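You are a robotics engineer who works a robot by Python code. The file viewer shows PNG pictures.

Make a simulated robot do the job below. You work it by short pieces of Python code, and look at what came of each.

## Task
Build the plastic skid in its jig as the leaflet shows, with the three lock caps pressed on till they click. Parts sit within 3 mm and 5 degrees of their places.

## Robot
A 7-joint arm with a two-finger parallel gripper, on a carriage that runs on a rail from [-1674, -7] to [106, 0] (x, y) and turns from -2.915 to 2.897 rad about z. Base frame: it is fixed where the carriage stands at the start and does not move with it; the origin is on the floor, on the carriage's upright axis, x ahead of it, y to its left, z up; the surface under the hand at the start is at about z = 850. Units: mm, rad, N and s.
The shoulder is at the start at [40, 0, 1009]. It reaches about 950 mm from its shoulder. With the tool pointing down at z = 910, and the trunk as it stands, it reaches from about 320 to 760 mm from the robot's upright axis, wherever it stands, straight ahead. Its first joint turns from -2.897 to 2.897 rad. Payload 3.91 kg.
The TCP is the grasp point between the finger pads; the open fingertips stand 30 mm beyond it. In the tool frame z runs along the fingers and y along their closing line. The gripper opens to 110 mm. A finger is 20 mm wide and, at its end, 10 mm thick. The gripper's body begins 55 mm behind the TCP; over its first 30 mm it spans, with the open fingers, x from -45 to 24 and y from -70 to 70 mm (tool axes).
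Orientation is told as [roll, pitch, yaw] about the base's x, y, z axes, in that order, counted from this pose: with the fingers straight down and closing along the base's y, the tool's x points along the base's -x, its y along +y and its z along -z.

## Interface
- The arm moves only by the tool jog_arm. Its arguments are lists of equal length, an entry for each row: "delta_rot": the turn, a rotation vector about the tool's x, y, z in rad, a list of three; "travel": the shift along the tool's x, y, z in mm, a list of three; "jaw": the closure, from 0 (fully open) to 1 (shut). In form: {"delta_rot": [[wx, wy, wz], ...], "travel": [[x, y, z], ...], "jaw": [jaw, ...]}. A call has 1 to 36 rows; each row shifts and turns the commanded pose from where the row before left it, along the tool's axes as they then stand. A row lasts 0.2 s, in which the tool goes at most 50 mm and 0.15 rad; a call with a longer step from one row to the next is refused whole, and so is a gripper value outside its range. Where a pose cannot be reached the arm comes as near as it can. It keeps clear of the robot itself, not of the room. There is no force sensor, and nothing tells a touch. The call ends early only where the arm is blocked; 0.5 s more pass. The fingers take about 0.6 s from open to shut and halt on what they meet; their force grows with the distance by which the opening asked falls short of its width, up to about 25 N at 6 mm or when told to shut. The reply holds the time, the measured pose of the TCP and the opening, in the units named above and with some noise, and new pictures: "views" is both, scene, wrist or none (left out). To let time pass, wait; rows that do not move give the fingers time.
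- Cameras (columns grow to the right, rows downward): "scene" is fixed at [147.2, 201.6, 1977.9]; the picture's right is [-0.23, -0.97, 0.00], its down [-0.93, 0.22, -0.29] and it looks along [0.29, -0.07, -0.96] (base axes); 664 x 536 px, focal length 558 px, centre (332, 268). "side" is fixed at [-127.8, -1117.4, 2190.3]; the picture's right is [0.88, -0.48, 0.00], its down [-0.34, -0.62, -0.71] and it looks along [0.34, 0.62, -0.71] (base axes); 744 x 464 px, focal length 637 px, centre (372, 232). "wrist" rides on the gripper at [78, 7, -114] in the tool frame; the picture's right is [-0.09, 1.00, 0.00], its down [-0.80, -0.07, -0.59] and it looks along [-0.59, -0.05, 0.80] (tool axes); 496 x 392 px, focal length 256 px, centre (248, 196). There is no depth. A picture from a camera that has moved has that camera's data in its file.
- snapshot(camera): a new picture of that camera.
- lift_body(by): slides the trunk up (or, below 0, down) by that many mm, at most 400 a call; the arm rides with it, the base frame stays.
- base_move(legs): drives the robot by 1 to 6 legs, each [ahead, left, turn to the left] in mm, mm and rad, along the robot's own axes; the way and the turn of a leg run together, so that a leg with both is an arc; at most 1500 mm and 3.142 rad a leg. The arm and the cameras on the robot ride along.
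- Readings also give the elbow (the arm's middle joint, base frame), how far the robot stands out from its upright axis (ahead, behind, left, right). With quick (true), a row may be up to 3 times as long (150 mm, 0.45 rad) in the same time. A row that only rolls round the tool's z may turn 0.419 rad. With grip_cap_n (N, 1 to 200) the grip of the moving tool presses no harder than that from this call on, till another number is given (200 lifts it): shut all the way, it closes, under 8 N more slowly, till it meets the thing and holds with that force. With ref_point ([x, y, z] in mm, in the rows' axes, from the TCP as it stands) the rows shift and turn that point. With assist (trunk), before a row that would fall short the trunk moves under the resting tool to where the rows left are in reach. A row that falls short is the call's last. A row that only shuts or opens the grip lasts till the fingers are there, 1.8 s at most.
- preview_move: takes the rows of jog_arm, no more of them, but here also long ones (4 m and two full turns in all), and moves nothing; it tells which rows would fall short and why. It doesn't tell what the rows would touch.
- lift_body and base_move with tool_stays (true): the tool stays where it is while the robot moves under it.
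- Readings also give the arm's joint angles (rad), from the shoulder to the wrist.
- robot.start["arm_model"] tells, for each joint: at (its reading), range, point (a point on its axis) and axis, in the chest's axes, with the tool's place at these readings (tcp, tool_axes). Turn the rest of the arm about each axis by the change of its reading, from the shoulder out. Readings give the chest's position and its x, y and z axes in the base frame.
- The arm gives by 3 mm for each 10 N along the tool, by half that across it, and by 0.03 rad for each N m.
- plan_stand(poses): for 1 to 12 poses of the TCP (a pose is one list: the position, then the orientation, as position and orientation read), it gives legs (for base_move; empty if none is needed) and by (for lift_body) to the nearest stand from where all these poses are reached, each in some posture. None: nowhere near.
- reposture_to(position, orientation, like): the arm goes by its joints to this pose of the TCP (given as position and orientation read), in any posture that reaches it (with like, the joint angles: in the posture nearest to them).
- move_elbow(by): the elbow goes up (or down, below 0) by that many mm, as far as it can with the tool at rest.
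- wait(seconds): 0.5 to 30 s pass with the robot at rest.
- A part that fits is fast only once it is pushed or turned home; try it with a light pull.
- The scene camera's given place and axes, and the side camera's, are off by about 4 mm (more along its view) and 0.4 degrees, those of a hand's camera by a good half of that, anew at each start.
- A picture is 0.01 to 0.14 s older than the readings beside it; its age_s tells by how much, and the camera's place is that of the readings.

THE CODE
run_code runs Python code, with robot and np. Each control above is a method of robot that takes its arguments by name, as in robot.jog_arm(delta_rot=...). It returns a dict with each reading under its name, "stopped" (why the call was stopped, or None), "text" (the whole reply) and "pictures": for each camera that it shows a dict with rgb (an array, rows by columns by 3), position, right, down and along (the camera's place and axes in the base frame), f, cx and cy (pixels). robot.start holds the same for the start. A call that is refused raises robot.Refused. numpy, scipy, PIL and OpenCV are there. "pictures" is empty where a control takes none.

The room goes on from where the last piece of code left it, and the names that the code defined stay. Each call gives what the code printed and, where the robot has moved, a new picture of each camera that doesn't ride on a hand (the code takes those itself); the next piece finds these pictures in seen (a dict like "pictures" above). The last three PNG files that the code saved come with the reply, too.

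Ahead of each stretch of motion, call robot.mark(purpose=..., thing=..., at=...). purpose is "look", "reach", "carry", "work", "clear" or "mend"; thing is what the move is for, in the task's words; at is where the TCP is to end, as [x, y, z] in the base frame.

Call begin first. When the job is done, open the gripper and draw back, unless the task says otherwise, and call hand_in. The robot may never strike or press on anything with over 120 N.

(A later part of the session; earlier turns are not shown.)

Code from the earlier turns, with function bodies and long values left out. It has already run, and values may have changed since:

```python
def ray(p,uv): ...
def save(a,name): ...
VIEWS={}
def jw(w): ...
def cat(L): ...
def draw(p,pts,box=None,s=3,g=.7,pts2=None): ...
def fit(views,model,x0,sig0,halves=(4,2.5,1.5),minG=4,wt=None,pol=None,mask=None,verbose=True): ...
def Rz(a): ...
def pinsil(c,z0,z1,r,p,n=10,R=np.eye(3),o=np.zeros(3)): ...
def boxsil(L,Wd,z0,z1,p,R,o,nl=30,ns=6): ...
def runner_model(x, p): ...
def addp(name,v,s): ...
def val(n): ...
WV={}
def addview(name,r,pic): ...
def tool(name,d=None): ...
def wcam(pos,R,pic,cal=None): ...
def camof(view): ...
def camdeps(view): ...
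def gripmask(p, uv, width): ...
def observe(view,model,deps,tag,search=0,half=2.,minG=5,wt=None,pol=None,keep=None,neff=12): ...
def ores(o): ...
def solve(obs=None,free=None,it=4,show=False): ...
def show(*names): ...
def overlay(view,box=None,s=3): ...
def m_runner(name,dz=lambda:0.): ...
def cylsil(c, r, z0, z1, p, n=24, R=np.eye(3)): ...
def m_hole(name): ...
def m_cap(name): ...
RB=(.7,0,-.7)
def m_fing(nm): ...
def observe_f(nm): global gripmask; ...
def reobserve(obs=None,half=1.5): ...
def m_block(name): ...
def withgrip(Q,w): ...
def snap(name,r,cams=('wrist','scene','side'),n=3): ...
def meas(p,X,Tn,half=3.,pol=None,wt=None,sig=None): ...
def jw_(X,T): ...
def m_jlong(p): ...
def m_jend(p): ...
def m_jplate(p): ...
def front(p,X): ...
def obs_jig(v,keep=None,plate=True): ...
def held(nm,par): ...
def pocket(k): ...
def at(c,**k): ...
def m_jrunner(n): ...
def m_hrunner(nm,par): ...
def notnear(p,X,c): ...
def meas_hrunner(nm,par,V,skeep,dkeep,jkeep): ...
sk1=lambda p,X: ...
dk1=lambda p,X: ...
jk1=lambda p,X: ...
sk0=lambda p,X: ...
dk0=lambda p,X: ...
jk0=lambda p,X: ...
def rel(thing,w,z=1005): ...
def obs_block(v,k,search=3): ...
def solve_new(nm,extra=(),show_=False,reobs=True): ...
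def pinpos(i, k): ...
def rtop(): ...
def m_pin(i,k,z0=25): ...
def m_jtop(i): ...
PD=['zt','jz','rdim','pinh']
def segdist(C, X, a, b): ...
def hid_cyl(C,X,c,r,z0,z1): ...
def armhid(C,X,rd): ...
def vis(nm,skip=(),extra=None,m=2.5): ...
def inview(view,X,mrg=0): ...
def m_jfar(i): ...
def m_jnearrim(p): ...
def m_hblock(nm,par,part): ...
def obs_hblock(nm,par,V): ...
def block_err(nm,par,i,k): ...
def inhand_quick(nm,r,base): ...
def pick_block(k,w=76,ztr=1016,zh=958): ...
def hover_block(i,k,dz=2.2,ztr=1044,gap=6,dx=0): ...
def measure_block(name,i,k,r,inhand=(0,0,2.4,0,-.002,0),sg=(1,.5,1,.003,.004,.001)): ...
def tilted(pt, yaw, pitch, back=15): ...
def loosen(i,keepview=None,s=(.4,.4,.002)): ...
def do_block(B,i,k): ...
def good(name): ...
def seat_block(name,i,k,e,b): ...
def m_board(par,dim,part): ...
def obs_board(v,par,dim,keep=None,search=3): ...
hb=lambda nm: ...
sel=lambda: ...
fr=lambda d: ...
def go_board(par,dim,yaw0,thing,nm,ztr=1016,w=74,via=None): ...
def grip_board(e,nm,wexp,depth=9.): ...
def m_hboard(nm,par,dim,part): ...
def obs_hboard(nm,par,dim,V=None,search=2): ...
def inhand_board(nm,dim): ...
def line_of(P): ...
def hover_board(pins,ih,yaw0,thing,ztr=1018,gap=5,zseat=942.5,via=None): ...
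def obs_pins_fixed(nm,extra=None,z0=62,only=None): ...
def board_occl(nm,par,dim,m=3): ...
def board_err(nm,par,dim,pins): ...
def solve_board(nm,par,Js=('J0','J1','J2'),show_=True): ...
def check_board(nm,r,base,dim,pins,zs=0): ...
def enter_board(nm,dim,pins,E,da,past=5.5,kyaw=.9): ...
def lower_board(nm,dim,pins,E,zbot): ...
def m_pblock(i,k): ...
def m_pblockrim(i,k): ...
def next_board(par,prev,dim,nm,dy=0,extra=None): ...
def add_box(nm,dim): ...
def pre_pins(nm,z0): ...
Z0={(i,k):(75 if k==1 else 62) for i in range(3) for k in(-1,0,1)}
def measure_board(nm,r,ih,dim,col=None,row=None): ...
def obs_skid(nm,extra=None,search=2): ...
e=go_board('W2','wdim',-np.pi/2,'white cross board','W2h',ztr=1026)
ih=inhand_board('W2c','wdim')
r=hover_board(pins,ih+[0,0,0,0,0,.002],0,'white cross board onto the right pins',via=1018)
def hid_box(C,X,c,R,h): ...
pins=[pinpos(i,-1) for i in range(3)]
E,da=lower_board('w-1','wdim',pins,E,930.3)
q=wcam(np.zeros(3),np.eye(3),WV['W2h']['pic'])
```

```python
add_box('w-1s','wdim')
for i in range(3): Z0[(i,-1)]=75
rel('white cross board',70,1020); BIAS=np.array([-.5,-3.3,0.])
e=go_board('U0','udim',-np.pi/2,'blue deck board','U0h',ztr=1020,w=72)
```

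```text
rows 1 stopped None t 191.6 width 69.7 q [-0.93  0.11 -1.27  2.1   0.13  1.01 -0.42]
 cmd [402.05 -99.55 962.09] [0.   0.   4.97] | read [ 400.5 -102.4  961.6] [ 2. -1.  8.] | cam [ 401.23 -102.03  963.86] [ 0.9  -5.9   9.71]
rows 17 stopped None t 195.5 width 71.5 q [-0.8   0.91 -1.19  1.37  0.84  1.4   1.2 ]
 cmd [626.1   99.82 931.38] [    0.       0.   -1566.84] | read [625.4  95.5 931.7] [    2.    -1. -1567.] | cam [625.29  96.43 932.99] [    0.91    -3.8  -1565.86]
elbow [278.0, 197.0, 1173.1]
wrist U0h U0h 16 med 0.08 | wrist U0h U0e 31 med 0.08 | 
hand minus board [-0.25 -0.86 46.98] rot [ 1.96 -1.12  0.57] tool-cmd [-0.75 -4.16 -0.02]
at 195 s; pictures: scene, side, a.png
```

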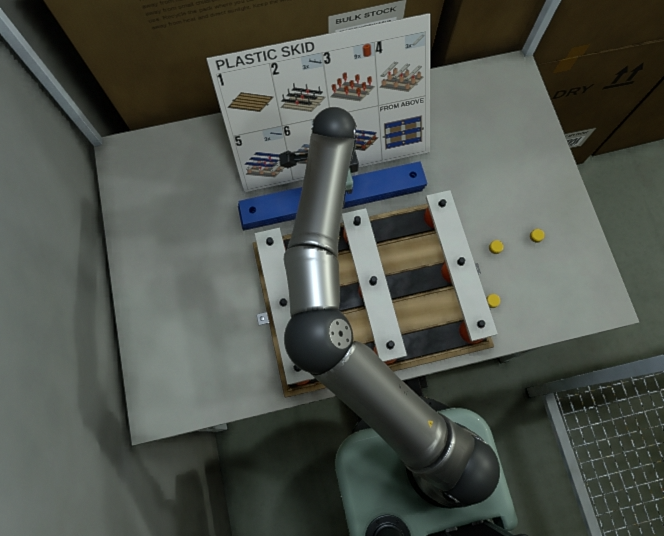

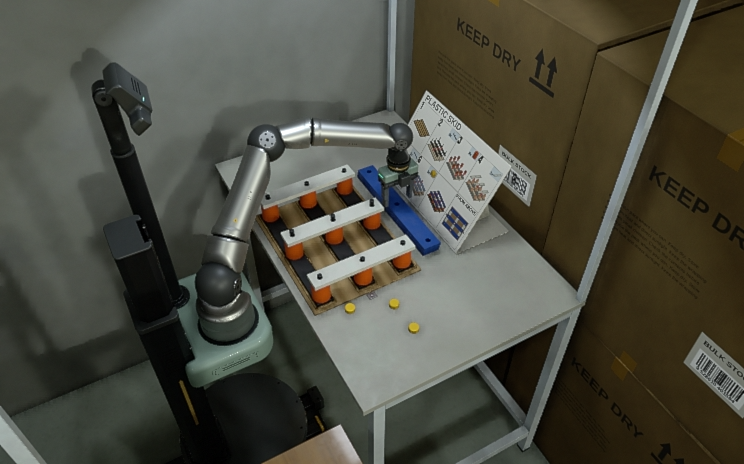

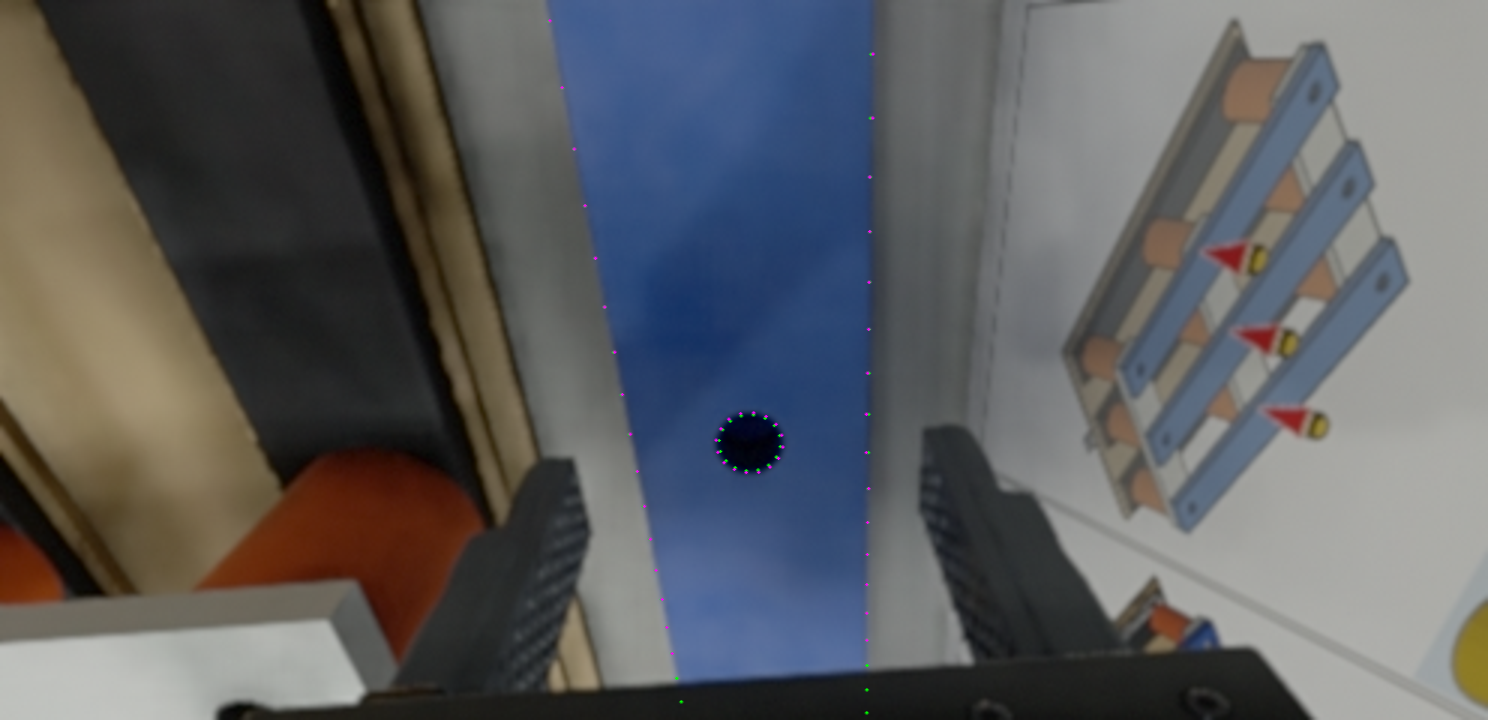

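```python
pre_pins('U0h',Z0)
r=grip_board(e,'U0c',55,9.8); ih=inhand_board('U0c','udim')
pins=[pinpos(0,k) for k in(-1,0,1)]; BIAS=np.array([-.8,-3.6,-.8])
r=hover_board(pins,ih,-np.pi/2,'blue deck board onto the near row',via=1020,ztr=1020,zseat=955)
pins,E,da=measure_board('u0',r,ih,'udim',row=0)
save(overlay(('side',VIEWS['u0']['side']),(235,135,445,330),6),'c.png')
```

```text
J0 [275.37  70.74   2.27] +- [0.22 0.23 1.51]
J1 [400.57  71.18   4.72] +- [0.17 0.18 1.18]
J2 [525.43  72.23   2.04] +- [0.18 0.15 1.15]
rows 3 stopped None t 196.8 width 66.2 q [-0.8   0.94 -1.16  1.4   0.86  1.35  1.18]
 cmd [626.35 100.67 904.6 ] [    0.       0.   -1566.84] | read [624.7  96.6 903.5] [    2.    -1. -1567.] | cam [625.27  98.13 904.35] [    2.23    -2.1  -1565.44]
rows 1 stopped None t 197.5 width 54.9 q [-0.8   0.94 -1.16  1.4   0.86  1.35  1.18]
 cmd [626.35 100.67 904.6 ] [    0.       0.   -1566.84] | read [624.7  96.6 903.5] [    0.    -1. -1567.] | cam [625.29  98.1  904.37] [    1.51    -2.28 -1565.46]
wrist U0c bh 20 med 0.10 | wrist U0c be 21 med 0.13 | 
hU0c [-0.7   0.06 19.95 -1.67  1.77  0.96] +- [0.34 0.05 0.56 5.66 3.86 0.94]
rows 15 stopped None t 202.0 width 54.9 q [-0.7  -0.38 -0.31  2.36 -0.13  1.15  2.03]
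 cmd [ 276.11   75.04 1000.75] [    0.       0.   -1567.57] | read [274.7  71.2 999.7] [   -1.    -2. -1564.] | cam [ 274.63   72.78 1000.89] [    0.21    -2.44 -1564.37]
elbow [-36.3, -80.2, 1315.0]
[('wr', 'jl', 12, 0.04), ('wr', 'jf1', 8, 0.12), ('wr', 'p10', 24, 0.11), ('wr', 'bh', 20, 0.11), ('wr', 'be', 21, 0.1), ('sc', 'bh', 40, 0.13), ('sc', 'be', 56, 0.22), ('si', 'bh', 39, 0.07), ('si', 'be', 52, 0.14)]
hu0 [-0.79 -0.02 19.92  0.47  8.72  1.96] +- [0.16 0.05 0.26 5.53 2.22 0.69]
tool_u0 [ 0.72  0.55 -0.5  -0.07 -2.03  0.81] +- [0.13 0.18 0.31 1.23 1.03 0.75]
J0 [275.37  70.74   2.29] +- [0.22 0.23 1.51]
J1 [400.59  71.16   4.68] +- [0.12 0.11 0.78]
J2 [525.44  72.22   2.05] +- [0.13 0.11 0.86]
hole-pin
 [[ 0.65  0.42 13.73]
 [ 0.06  0.25  4.28]
 [-0.53  0.09 16.05]] 
mean [ 0.06  0.25 11.35] angle 3.364741670496052 | tool-cmd [-0.69 -3.29 -1.55] [ 1.03 -2.08  4.38]
at 202 s; pictures: scene, side, a.png, c.png
```

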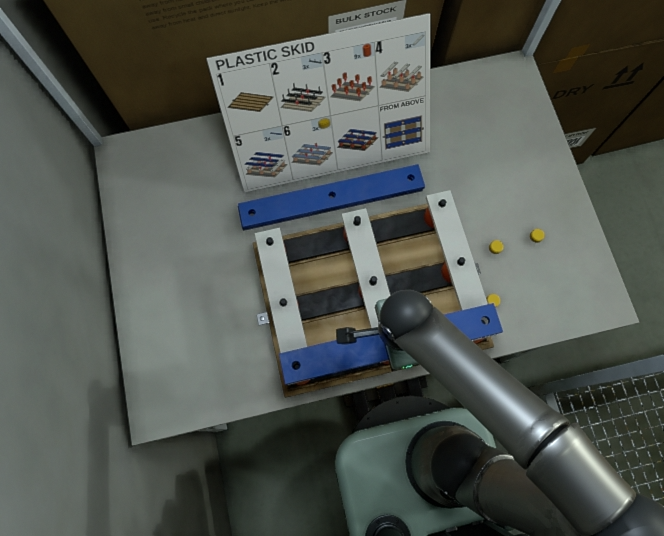

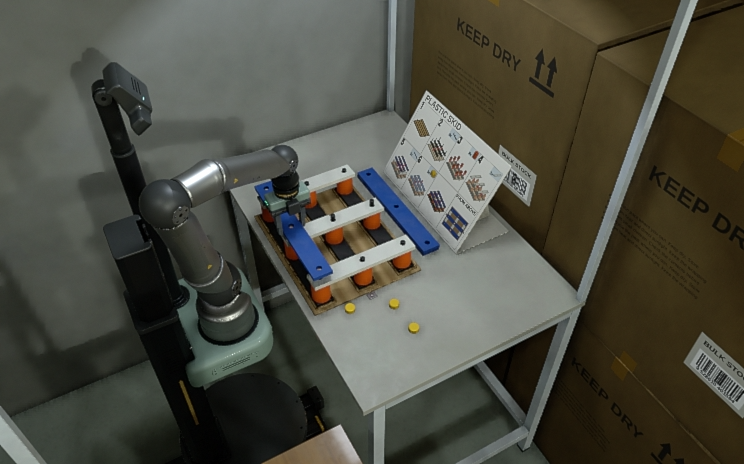

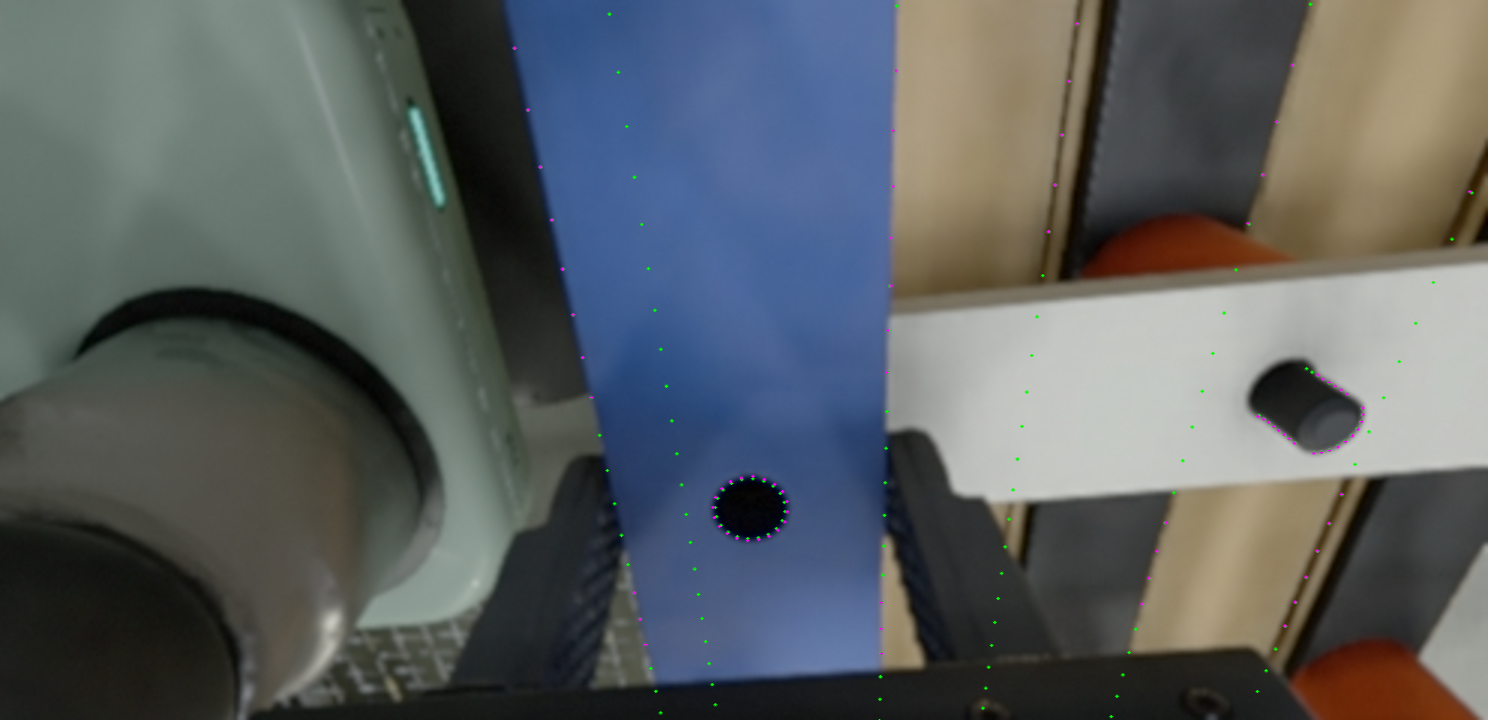

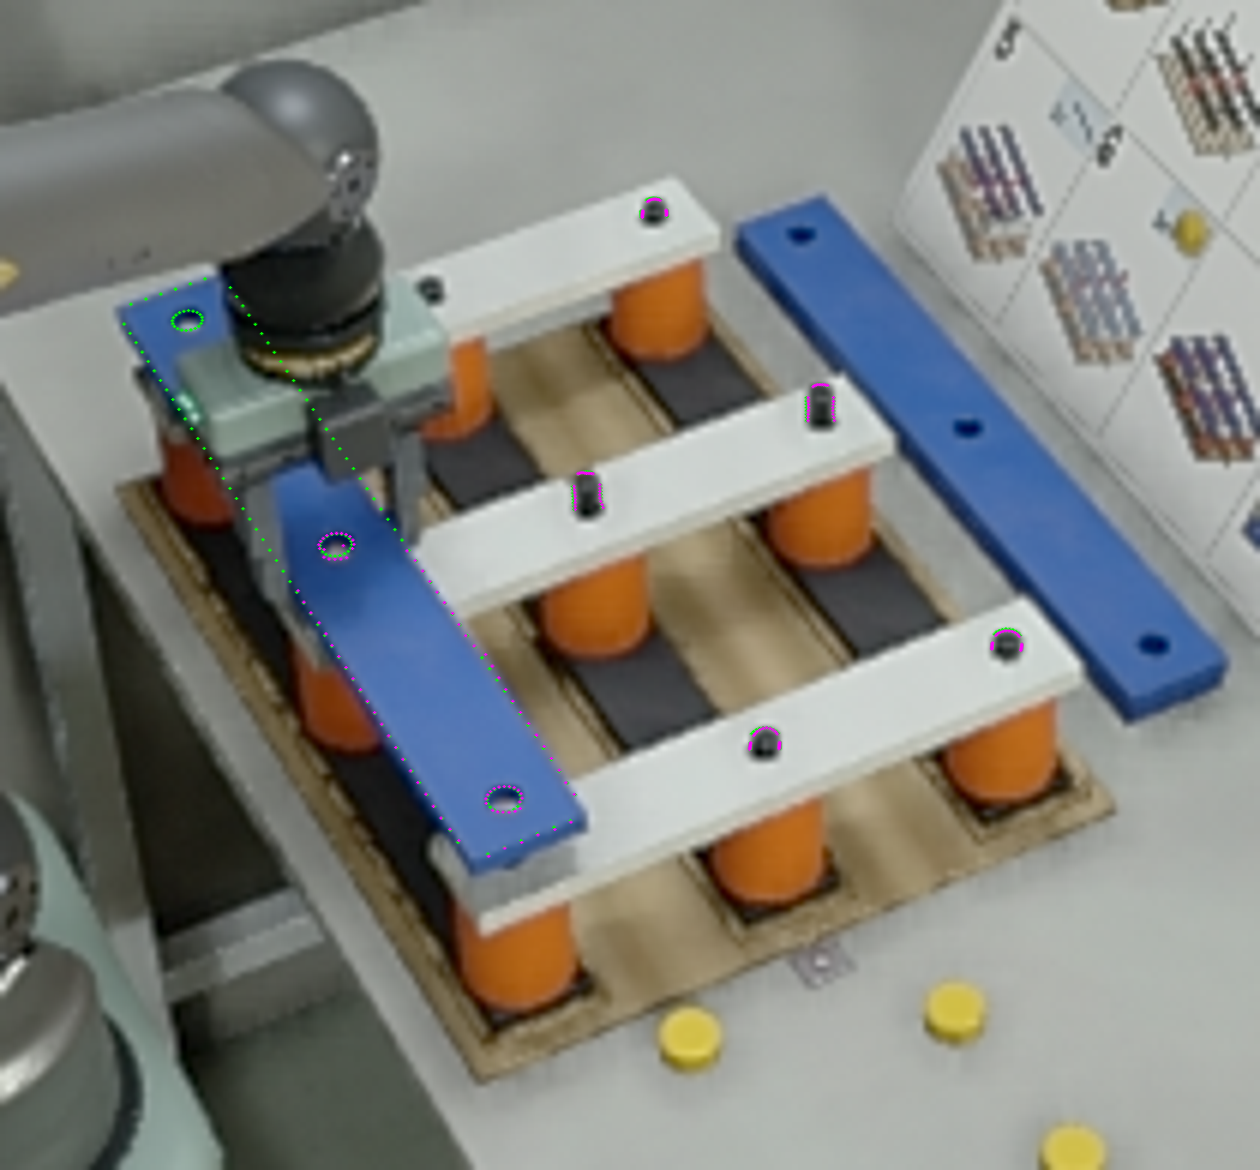

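```python
E,da=enter_board('u0','udim',pins,E,da,past=3.5,kyaw=.5)
assert E[:,2].max()<-2.5
E,da=lower_board('u0','udim',pins,E,942.2)
print('board underside',E[:,2]+np.array(pins)[:,2])
save(draw(VIEWS['u0s']['side'],None,(235,135,445,330),6),'c.png'); save(draw(VIEWS['u0s']['wrist'],None,(0,0,496,240),3),'a.png')
next_board('U1','U0','udim','u0s',3)
```

```text
rows 8 stopped None t 203.9 width 54.9 q [-0.7  -0.35 -0.32  2.4  -0.13  1.09  2.02]
 cmd [276.04  74.79 981.2 ] [    0.       0.   -1569.25] | read [275.5  71.7 980.1] [   -1.    -2. -1565.] | cam [276.13  72.09 980.69] [   -0.17    -2.42 -1566.39]
hu0a [-0.74  0.08 19.99 -1.1   8.73  1.69] +- [0.16 0.05 0.27 8.13 2.35 0.73]
tool_u0a [ 0.58  0.74 -0.47 -0.19 -2.63  0.88] +- [0.08 0.14 0.22 1.42 1.1  0.81]
hole-pin
 [[  1.34   1.16  -5.89]
 [  0.86   0.99 -15.35]
 [  0.39   0.83  -3.61]] 
mean [ 0.86  0.99 -8.29] angle 2.7076090467332836 | tool-cmd [ 0.04 -2.35 -1.57] [ 1.63 -2.21  5.13]
rows 1 stopped None t 204.6 width 54.9 q [-0.7  -0.35 -0.32  2.41 -0.13  1.07  2.02]
 cmd [276.04  74.79 975.76] [    0.       0.   -1569.25] | read [275.4  70.1 973.6] [    2.    -4. -1565.] | cam [275.1   71.58 975.38] [    0.05    -6.14 -1567.11]
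hu0s [-0.55  0.06 19.85 -0.91  8.02  2.71] +- [0.16 0.05 0.27 7.97 2.34 0.73]
tool_u0s [ 0.6   1.25  0.38 -0.74 -0.83  2.05] +- [0.08 0.13 0.21 1.4  1.07 0.79]
hole-pin
 [[  1.3    0.17 -10.84]
 [  0.8    0.01 -20.87]
 [  0.3   -0.16  -9.69]] 
mean [  0.8    0.01 -13.8 ] angle 2.866732662963889 | tool-cmd [-0.04 -3.44 -1.78] [ 2.83 -4.74  6.3 ]
board underside [941.56 942.13 942.71]
scene  U1h 45 med 0.13 | scene  U1e 72 med 0.06 | side  U1h 48 med 0.10 | side  U1e 72 med 0.07 | 
U1 [625.43  99.44 872.39   4.87] +- [0.18 0.17 0.31 1.02]
at 205 s; pictures: scene, side, c.png, a.png
```

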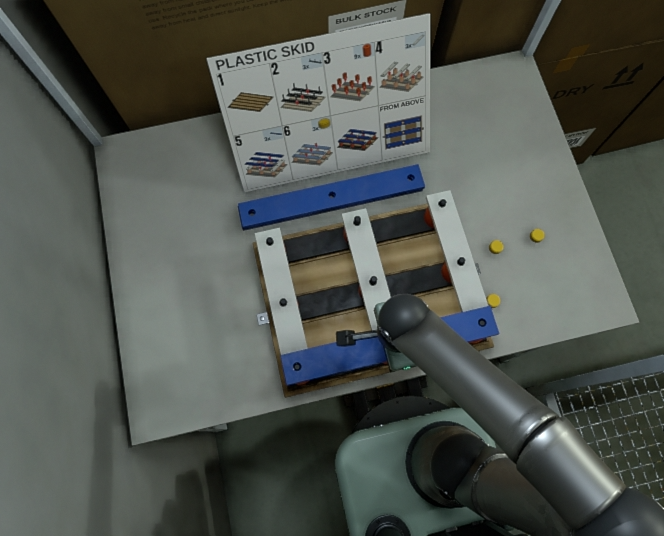

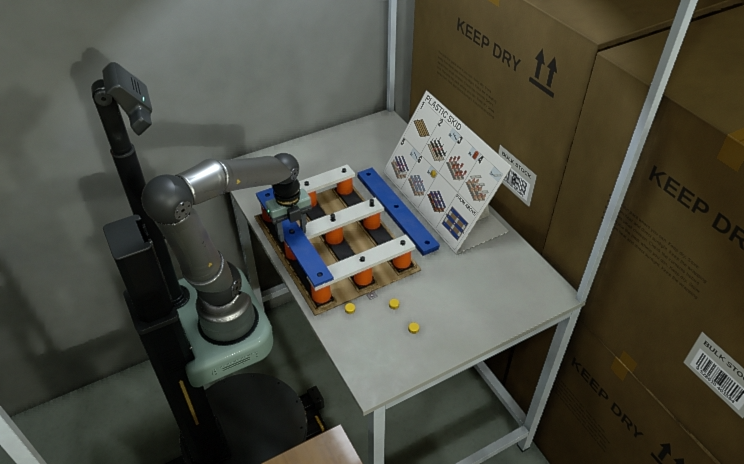

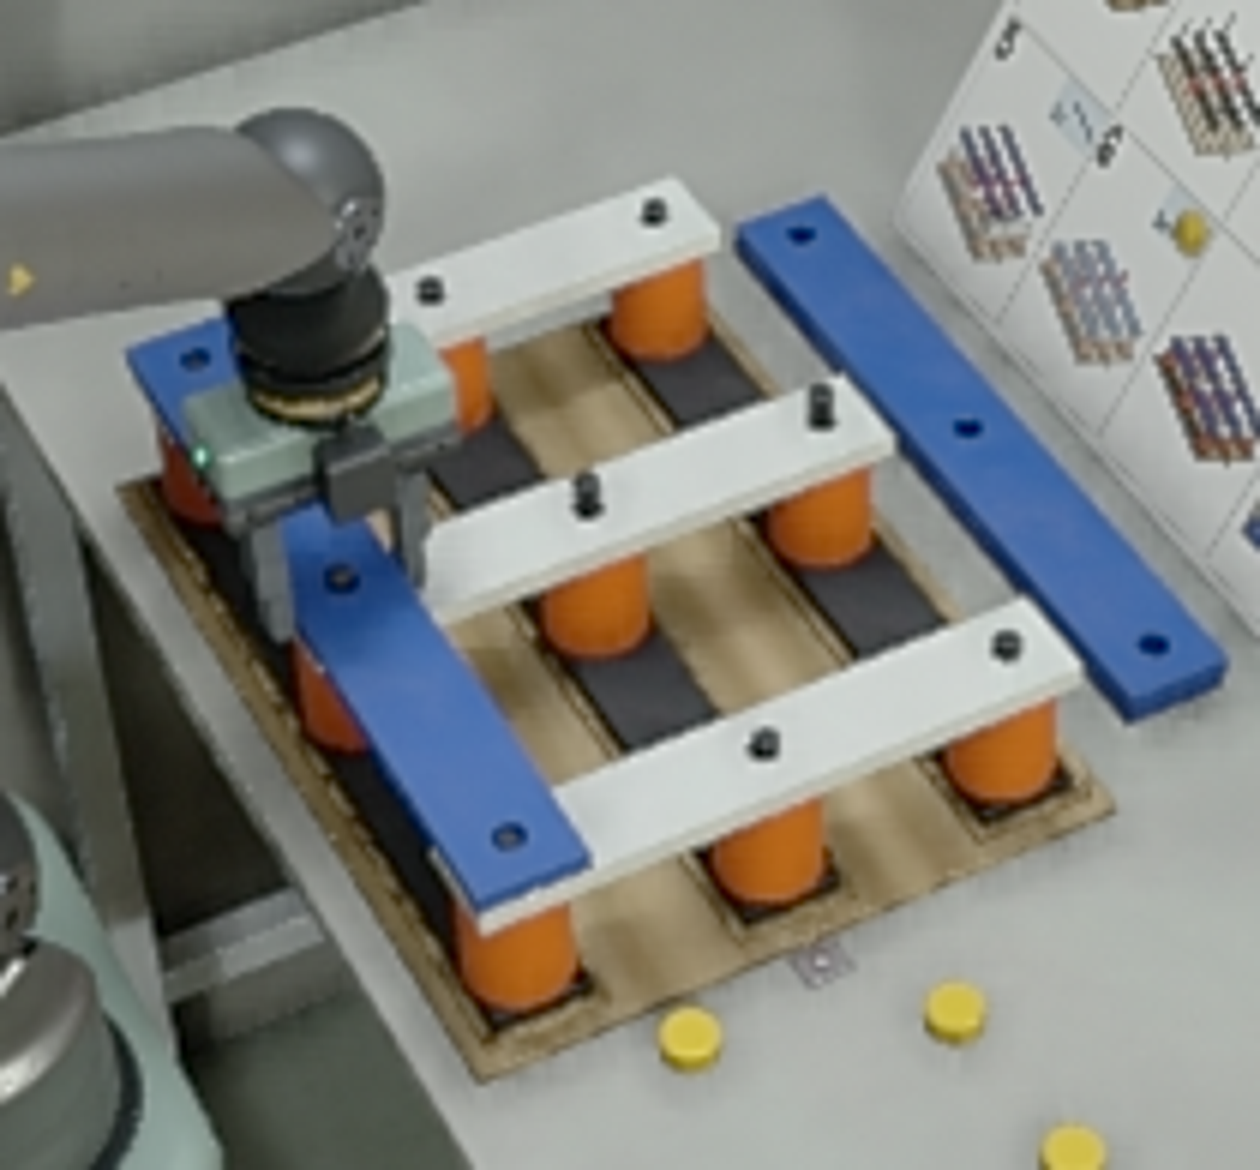

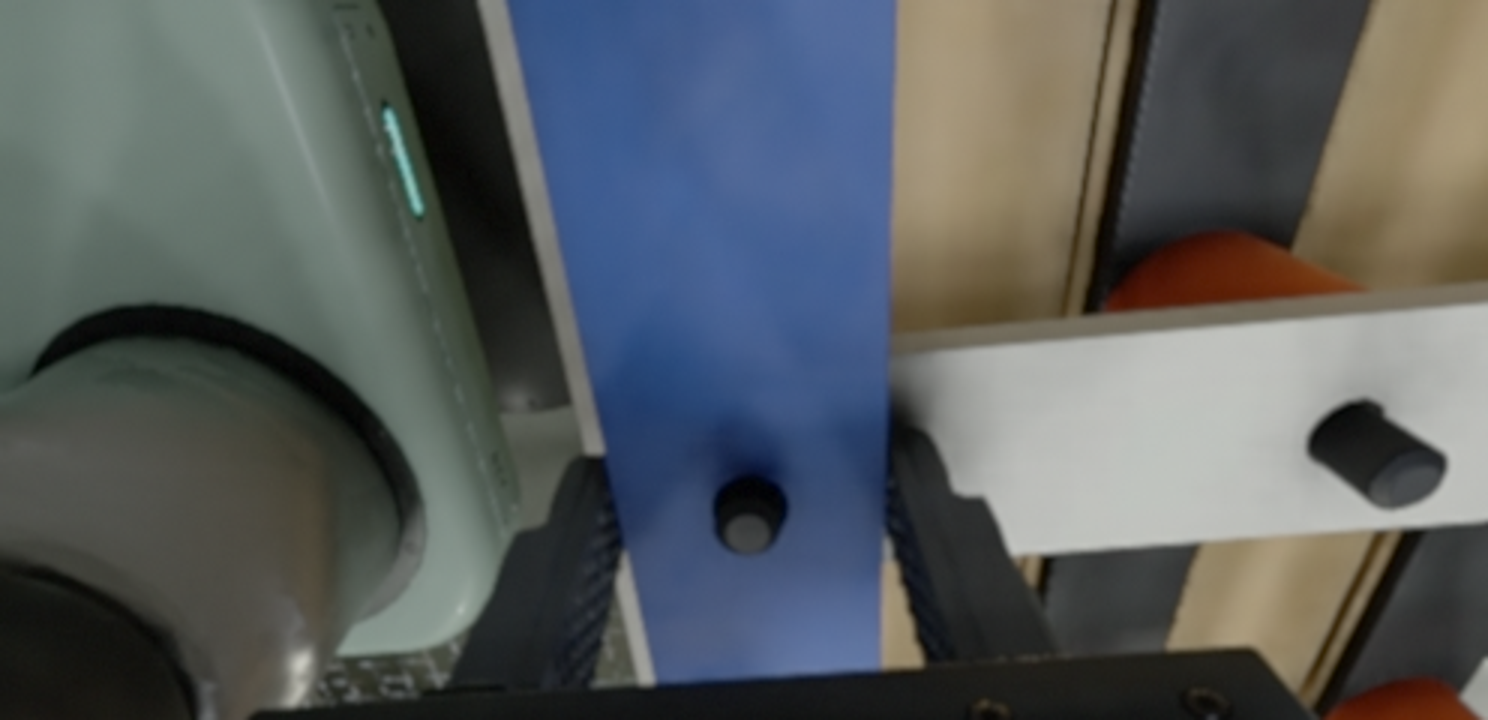

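```python
add_box('u0s','udim'); Z0[(0,-1)]=Z0[(0,1)]=200; Z0[(0,0)]=86.5
def obs_pins_fixed(nm,extra=None,z0=62,only=None):
    V=VIEWS[nm]
    for c in('scene','side'):
        for i in range(3):
            for k in(-1,0,1):
                zz=z0 if np.isscalar(z0) else z0[(i,k)]
                if zz>100: continue
                observe((c,V[c]),m_pin(i,k,zz),PD+['J%d'%i],'p%d%d'%(i,k),half=1.3,minG=8,neff=5,keep=vis(nm,[('p',i,k),('b',i,k)],extra,m=1.5))
rel('blue deck board',72,1020); BIAS=np.array([-.8,-4.0,-.3])
e=go_board('U1','udim',-np.pi/2,'blue deck board','U1h',ztr=1024,w=72)
assert np.abs(e[:2]).max()<3
pre_pins('U1h',Z0); obs_pins_fixed('u0s',z0=Z0)
r=grip_board(e,'U1c',55,9.3); ih=inhand_board('U1c','udim')
pins=[pinpos(1,k) for k in(-1,0,1)]; BIAS=np.array([-.6,-3.3,-1.2])
r=hover_board(pins,ih-[0,0,0,0,0,.002],-np.pi/2,'blue deck board onto the middle row',via=1020,ztr=1020,zseat=955)
pins,E,da=measure_board('u1',r,ih,'udim',row=1)
```

```text
rows 1 stopped None t 205.1 width 72.0 q [-0.7  -0.35 -0.32  2.41 -0.13  1.07  2.02]
 cmd [276.04  74.79 975.76] [    0.       0.   -1569.25] | read [275.5  70.2 973.7] [    2.    -4. -1565.] | cam [275.11  71.54 975.5 ] [    0.12    -6.43 -1567.09]
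rows 14 stopped None t 208.4 width 72.0 q [-0.45  0.66 -0.44  1.38  0.28  1.17  1.54]
 cmd [626.23 103.44 919.39] [    0.       0.   -1565.92] | read [626.6 100.8 916.8] [    2.    -4. -1565.] | cam [625.9  100.76 918.44] [    0.75    -4.43 -1565.47]
elbow [276.9, 98.0, 1231.0]
wrist U1h U1h 16 med 0.08 | wrist U1h U1e 31 med 0.10 | 
hand minus board [ 0.54  0.59 45.14] rot [ 1.93 -3.96  1.14] tool-cmd [-0.26 -3.41 -1.86]
J0 [275.61  70.43   2.29] +- [0.33 0.44 2.5 ]
J1 [400.45  71.14   4.76] +- [0.17 0.18 1.08]
J2 [525.52  72.33   1.86] +- [0.19 0.18 1.16]
rows 3 stopped None t 209.3 width 66.0 q [-0.45  0.68 -0.44  1.41  0.29  1.12  1.53]
 cmd [625.69 102.85 894.94] [    0.       0.   -1565.92] | read [626.   99.1 894.7] [    2.    -4. -1565.] | cam [624.64  99.78 896.27] [    0.45    -6.06 -1565.86]
rows 1 stopped None t 210.3 width 54.9 q [-0.45  0.68 -0.44  1.41  0.29  1.12  1.53]
 cmd [625.69 102.85 894.94] [    0.       0.   -1565.92] | read [626.   99.  894.5] [    3.    -4. -1565.] | cam [624.74  99.68 896.06] [    1.47    -6.04 -1566.08]
wrist U1c bh 20 med 0.08 | wrist U1c be 23 med 0.15 | 
hU1c [ 0.51  0.1  21.29 -1.56  1.46  0.59] +- [0.34 0.05 0.57 5.66 3.96 0.99]
rows 12 stopped None t 213.1 width 54.9 q [-0.66 -0.03 -0.45  2.06 -0.02  1.12  1.78]
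 cmd [ 400.96   73.93 1002.49] [    0.       0.   -1567.45] | read [ 399.2   69.7 1001.4] [    3.    -4. -1565.] | cam [ 399.1    72.23 1002.83] [    0.75    -5.54 -1565.47]
elbow [66.0, -0.7, 1334.3]
[('wr', 'jl', 5, 0.05), ('wr', 'jp', 10, 0.06), ('wr', 'p00', 23, 0.12), ('wr', 'jf2', 8, 0.24), ('wr', 'p20', 24, 0.15), ('wr', 'bh', 20, 0.08), ('wr', 'be', 23, 0.14), ('sc', 'bh', 40, 0.1), ('sc', 'be', 56, 0.28), ('si', 'bh', 38, 0.17), ('si', 'be', 56, 0.2)]
hu1 [ 0.33  0.08 21.51 -1.57  6.95  1.99] +- [0.14 0.04 0.24 5.52 2.12 0.68]
tool_u1 [ 0.63  1.38 -0.24  0.73  1.    2.29] +- [0.14 0.14 0.17 1.2  0.87 0.69]
J0 [275.75  70.61   2.29] +- [0.17 0.17 2.5 ]
J1 [400.45  71.19   4.79] +- [0.13 0.12 0.86]
J2 [525.57  72.2    1.96] +- [0.1  0.09 0.68]
hole-pin
 [[-0.22  0.35 14.6 ]
 [-0.45  0.19  4.64]
 [-0.68  0.02 15.89]] 
mean [-0.45  0.19 11.71] angle 1.3194018562827647 | tool-cmd [-1.12 -2.86 -1.34] [ 2.01 -3.27  4.75]
at 213 s; pictures: scene, side, a.png
```

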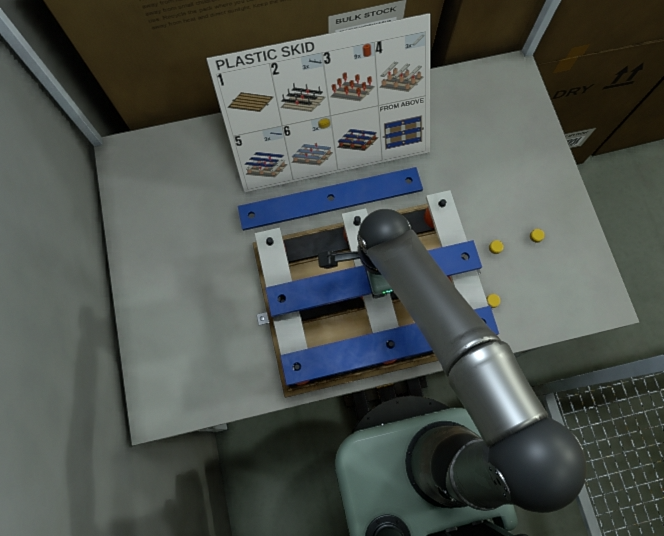

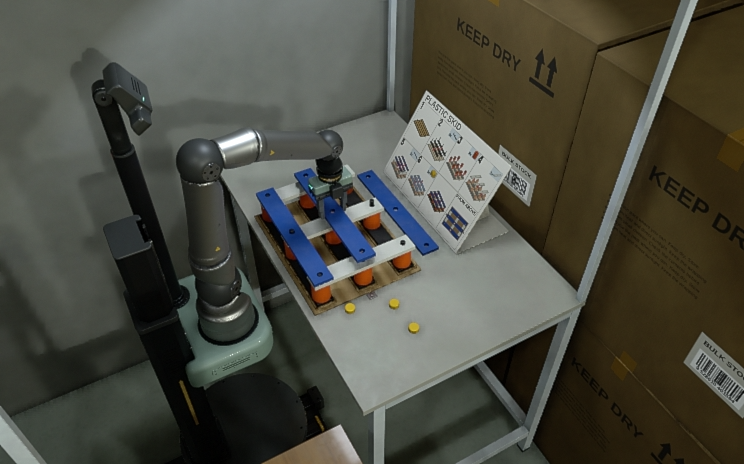

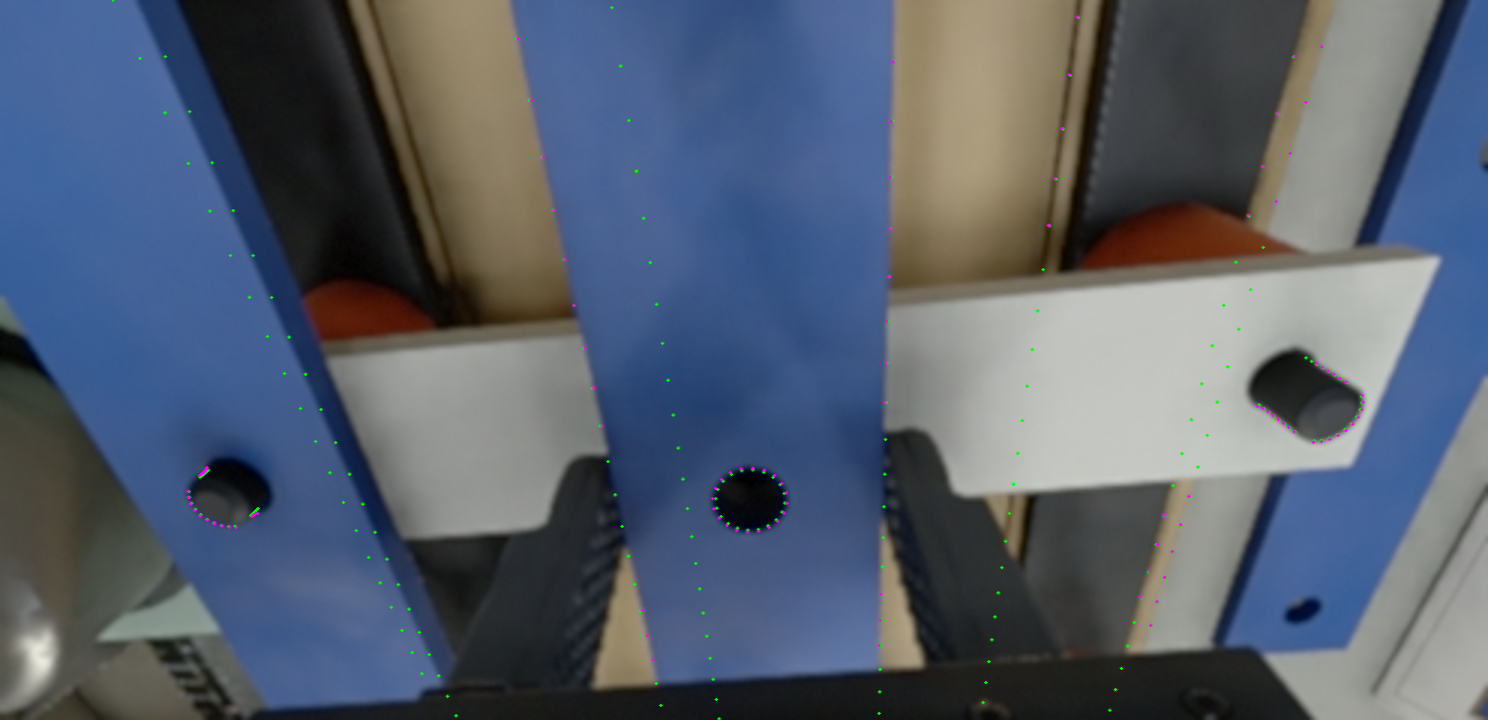

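```python
E,da=enter_board('u1','udim',pins,E,da,past=3.,kyaw=.3)
assert E[:,2].max()<-2.
E,da=lower_board('u1','udim',pins,E,941.6)
ub=E[:,2]+np.array(pins)[:,2]; print('board underside',ub); assert np.abs(ub-942.2).max()<1.8
save(draw(VIEWS['u1s']['side'],None,(235,135,445,330),6),'c.png')
next_board('U2','U1','udim','u1s',3)
add_box('u1s','udim'); Z0[(1,-1)]=Z0[(1,1)]=200; Z0[(1,0)]=86.5
rel('blue deck board',72,1020); BIAS=np.array([-.4,-3.5,-1.2])
e=go_board('U2','udim',-np.pi/2,'blue deck board','U2h',ztr=1024,w=70)
```

```text
rows 8 stopped None t 215.0 width 54.9 q [-0.65 -0.01 -0.45  2.09 -0.01  1.06  1.77]
 cmd [401.41  73.74 983.6 ] [    0.       0.   -1567.85] | read [401.2  71.3 981.2] [    3.    -5. -1564.] | cam [401.19  72.19 983.69] [    1.2     -5.12 -1566.27]
hu1a [ 0.14  0.08 21.47  3.25  6.65  2.68] +- [0.14 0.05 0.24 8.43 2.27 0.72]
tool_u1a [ 0.07 -0.13  0.24  2.02 -1.1   3.44] +- [0.11 0.06 0.09 1.26 0.82 0.54]
hole-pin
 [[  1.49   0.26  -5.07]
 [  1.     0.1  -15.03]
 [  0.52  -0.07  -3.79]] 
mean [ 1.    0.1  -7.96] angle 2.774856378844115 | tool-cmd [-0.13 -2.57 -2.16] [ 4.12 -2.99  7.29]
rows 2 stopped None t 215.7 width 54.9 q [-0.65  0.   -0.45  2.1  -0.    1.04  1.76]
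 cmd [401.41  73.74 977.23] [    0.       0.   -1567.85] | read [401.4  70.5 976.8] [    3.    -5. -1564.] | cam [401.4   71.77 978.27] [    0.9     -6.02 -1564.52]
hu1s [ 0.46  0.1  21.6   4.2   6.13  2.46] +- [0.14 0.05 0.24 7.96 2.28 0.72]
tool_u1s [-0.14  0.61 -0.88  2.24 -1.04  3.  ] +- [0.08 0.06 0.09 1.24 0.72 0.49]
hole-pin
 [[  1.43   0.52 -10.67]
 [  0.99   0.36 -20.68]
 [  0.55   0.19  -9.49]] 
mean [  0.99   0.36 -13.62] angle 2.54515331643157 | tool-cmd [-0.14 -2.63 -1.31] [ 4.05 -2.77  6.84]
board underside [941.73 942.32 942.91]
scene  U2h 48 med 0.12 | scene  U2e 72 med 0.06 | side  U2h 48 med 0.17 | side  U2e 60 med 0.16 | 
U2 [625.47 102.54 860.67   4.27] +- [0.19 0.18 0.34 1.05]
rows 1 stopped None t 216.2 width 72.0 q [-0.65  0.   -0.45  2.1  -0.    1.04  1.76]
 cmd [401.41  73.74 977.23] [    0.       0.   -1567.85] | read [401.4  70.4 976.8] [    3.    -5. -1564.] | cam [401.41  71.78 978.26] [    1.05    -5.96 -1564.58]
rows 11 stopped None t 218.9 width 70.6 q [-0.46  0.67 -0.45  1.4   0.3   1.14  1.54]
 cmd [625.87 106.04 907.67] [    0.       0.   -1566.52] | read [624.8 101.7 907.4] [    3.    -3. -1564.] | cam [625.22 102.76 909.44] [    2.12    -4.5  -1565.97]
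elbow [282.1, 102.8, 1223.9]
wrist U2h U2h 16 med 0.11 | wrist U2h U2e 31 med 0.09 | 
hand minus board [ 0.31 -0.28 46.5 ] rot [ 3.   -3.08  2.42] tool-cmd [-0.09 -3.78 -0.5 ]
at 219 s; pictures: scene, side, c.png, a.png
```

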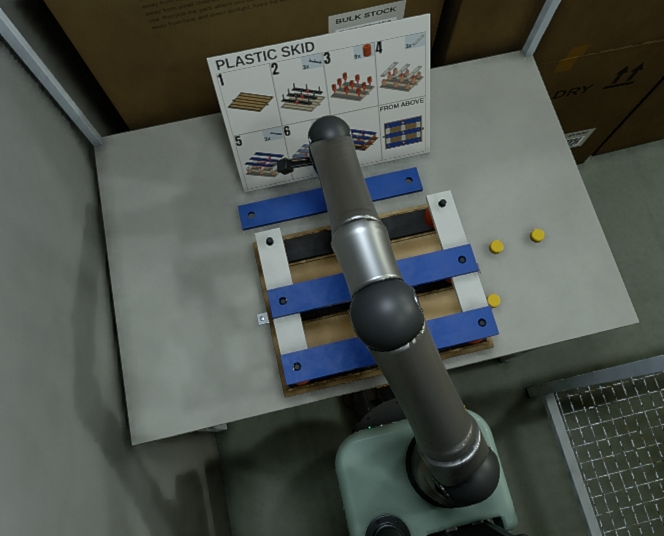

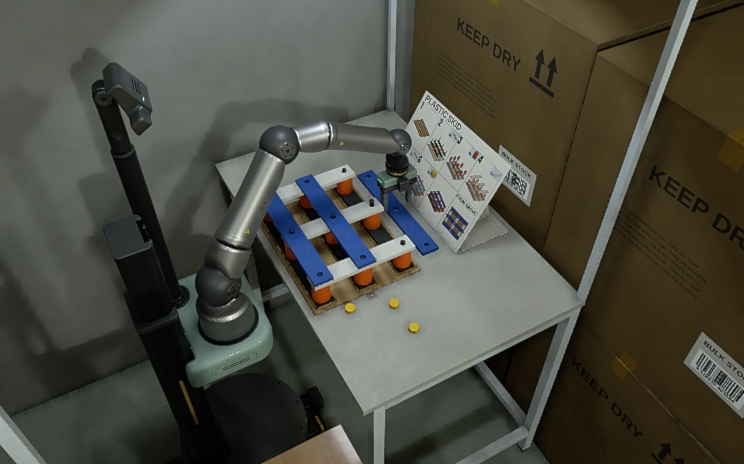

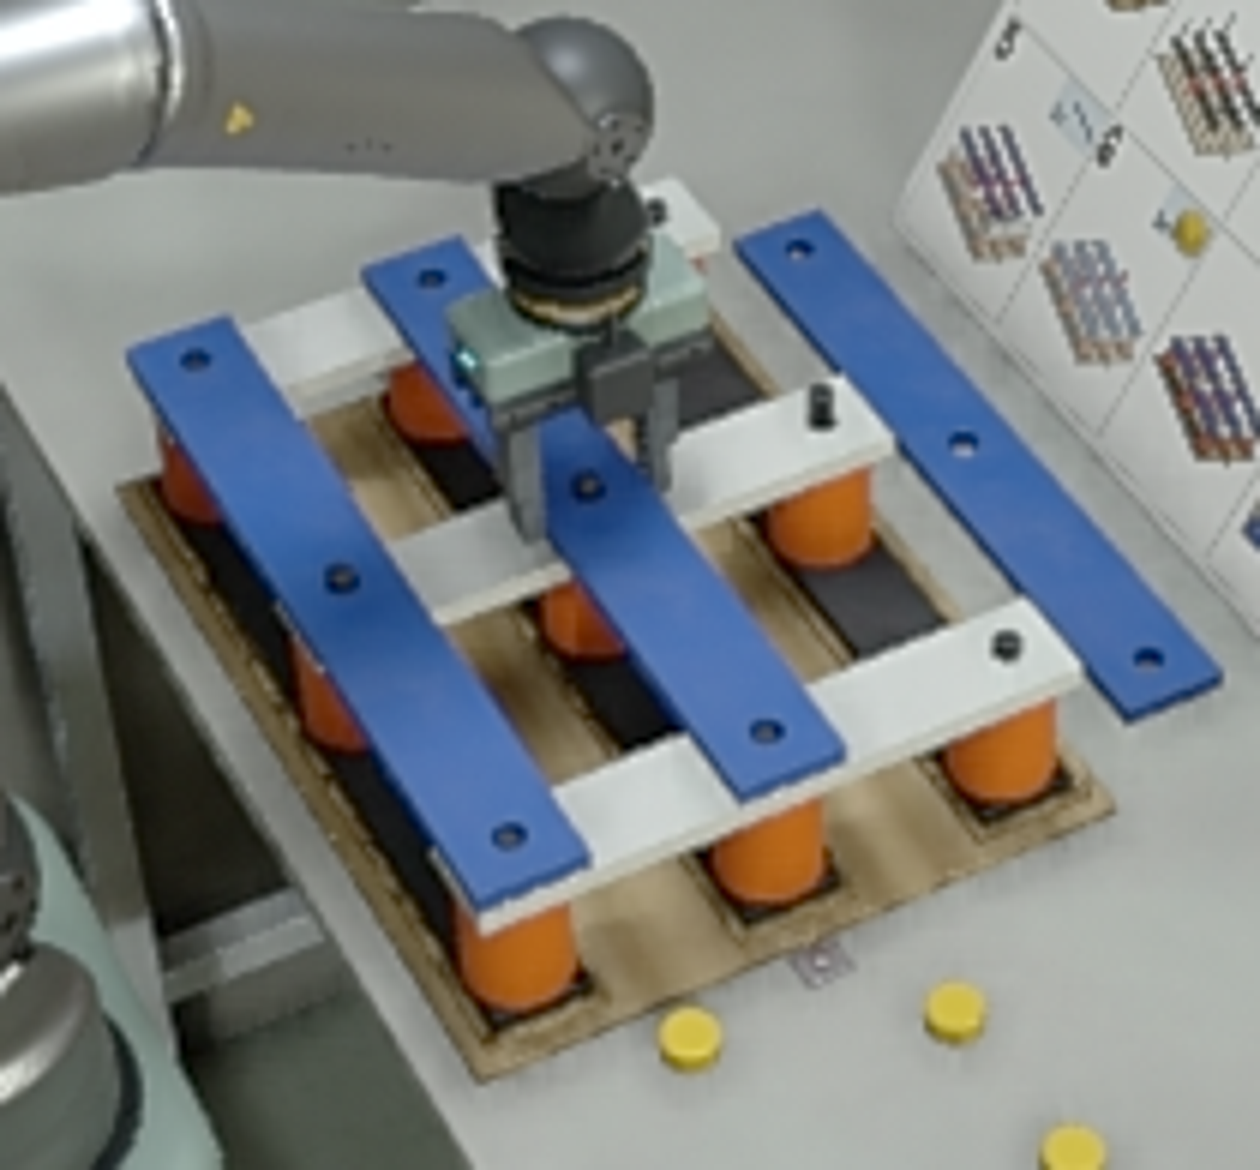

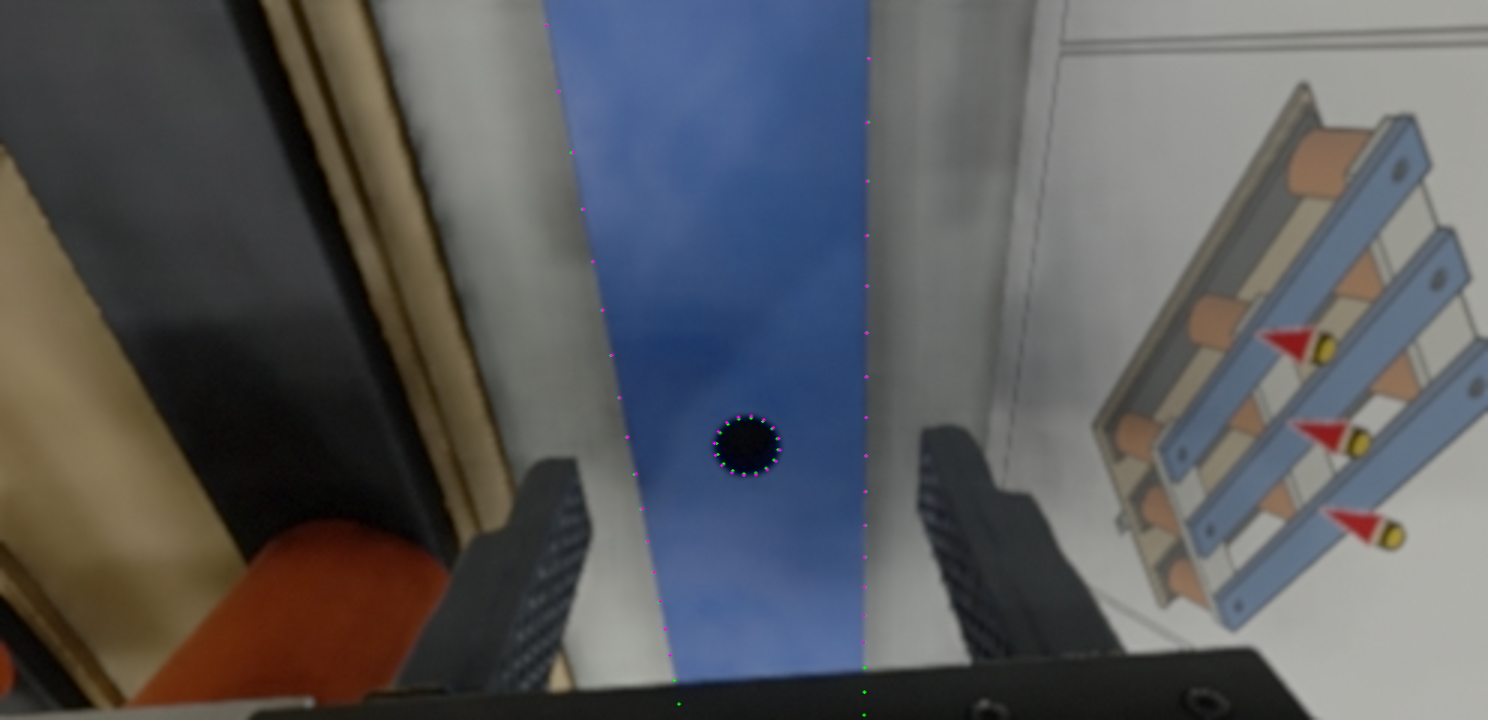

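```python
pre_pins('U2h',Z0); obs_pins_fixed('u1s',z0=Z0)
r=grip_board(e,'U2c',55,9.3); ih=inhand_board('U2c','udim')
pins=[pinpos(2,k) for k in(-1,0,1)]; BIAS=np.array([-.3,-3.2,-1.2])
r=hover_board(pins,ih-[0,0,0,0,0,.003],-np.pi/2,'blue deck board onto the far row',via=1022,ztr=1020,zseat=955)
pins,E,da=measure_board('u2',r,ih,'udim',row=2)
```

```text
J0 [275.83  70.35   2.29] +- [0.33 0.43 2.5 ]
J1 [400.93  71.07   4.79] +- [0.34 0.43 2.5 ]
J2 [525.55  72.32   1.8 ] +- [0.19 0.18 1.16]
rows 3 stopped None t 220.2 width 64.2 q [-0.46  0.69 -0.44  1.43  0.31  1.09  1.53]
 cmd [625.56 106.32 881.87] [    0.       0.   -1566.52] | read [624.5 102.6 882. ] [    3.    -3. -1564.] | cam [623.9  103.38 882.42] [    2.43    -6.85 -1564.2 ]
rows 1 stopped None t 221.0 width 54.8 q [-0.46  0.69 -0.44  1.43  0.31  1.09  1.53]
 cmd [625.56 106.32 881.87] [    0.       0.   -1566.52] | read [624.5 102.5 882.1] [    3.    -3. -1564.] | cam [623.95 103.29 882.41] [    2.93    -6.76 -1564.25]
wrist U2c bh 20 med 0.13 | wrist U2c be 23 med 0.08 | 
hU2c [ 0.05  0.11 20.43 -1.82  3.29  1.8 ] +- [0.34 0.05 0.56 5.67 3.87 0.95]
rows 10 stopped None t 223.5 width 54.8 q [-0.55  0.31 -0.5   1.67  0.16  1.2   1.58]
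 cmd [ 525.75   75.47 1001.64] [    0.      0.  -1570.2] | read [ 525.6   72.  1001.2] [    2.    -1. -1570.] | cam [ 525.1    72.82 1001.78] [    0.58    -2.39 -1570.39]
elbow [172.7, 60.9, 1300.4]
[('wr', 'p10', 24, 0.09), ('wr', 'bh', 20, 0.13), ('wr', 'be', 23, 0.1), ('sc', 'bh', 40, 0.06), ('sc', 'be', 63, 0.11), ('si', 'bh', 40, 0.2), ('si', 'be', 62, 0.1)]
hu2 [ 0.09  0.05 20.39 -0.91  4.01  2.27] +- [0.19 0.05 0.32 5.49 2.28 0.74]
tool_u2 [-0.09 -0.05 -0.32 -0.14 -0.3   0.78] +- [0.18 0.24 0.3  1.44 1.44 1.05]
J0 [275.8   70.17   2.29] +- [0.18 0.23 2.5 ]
J1 [401.03  71.04   4.79] +- [0.23 0.25 2.5 ]
J2 [525.54  72.34   1.87] +- [0.15 0.13 0.95]
hole-pin
 [[-0.34 -0.13 15.59]
 [ 0.11 -0.29  5.49]
 [ 0.55 -0.45 16.6 ]] 
mean [ 0.11 -0.29 12.56] angle -2.555111799151355 | tool-cmd [-0.24 -3.52 -0.76] [ 2.3  -1.14  0.98]
at 223 s; pictures: scene, side, a.png
```

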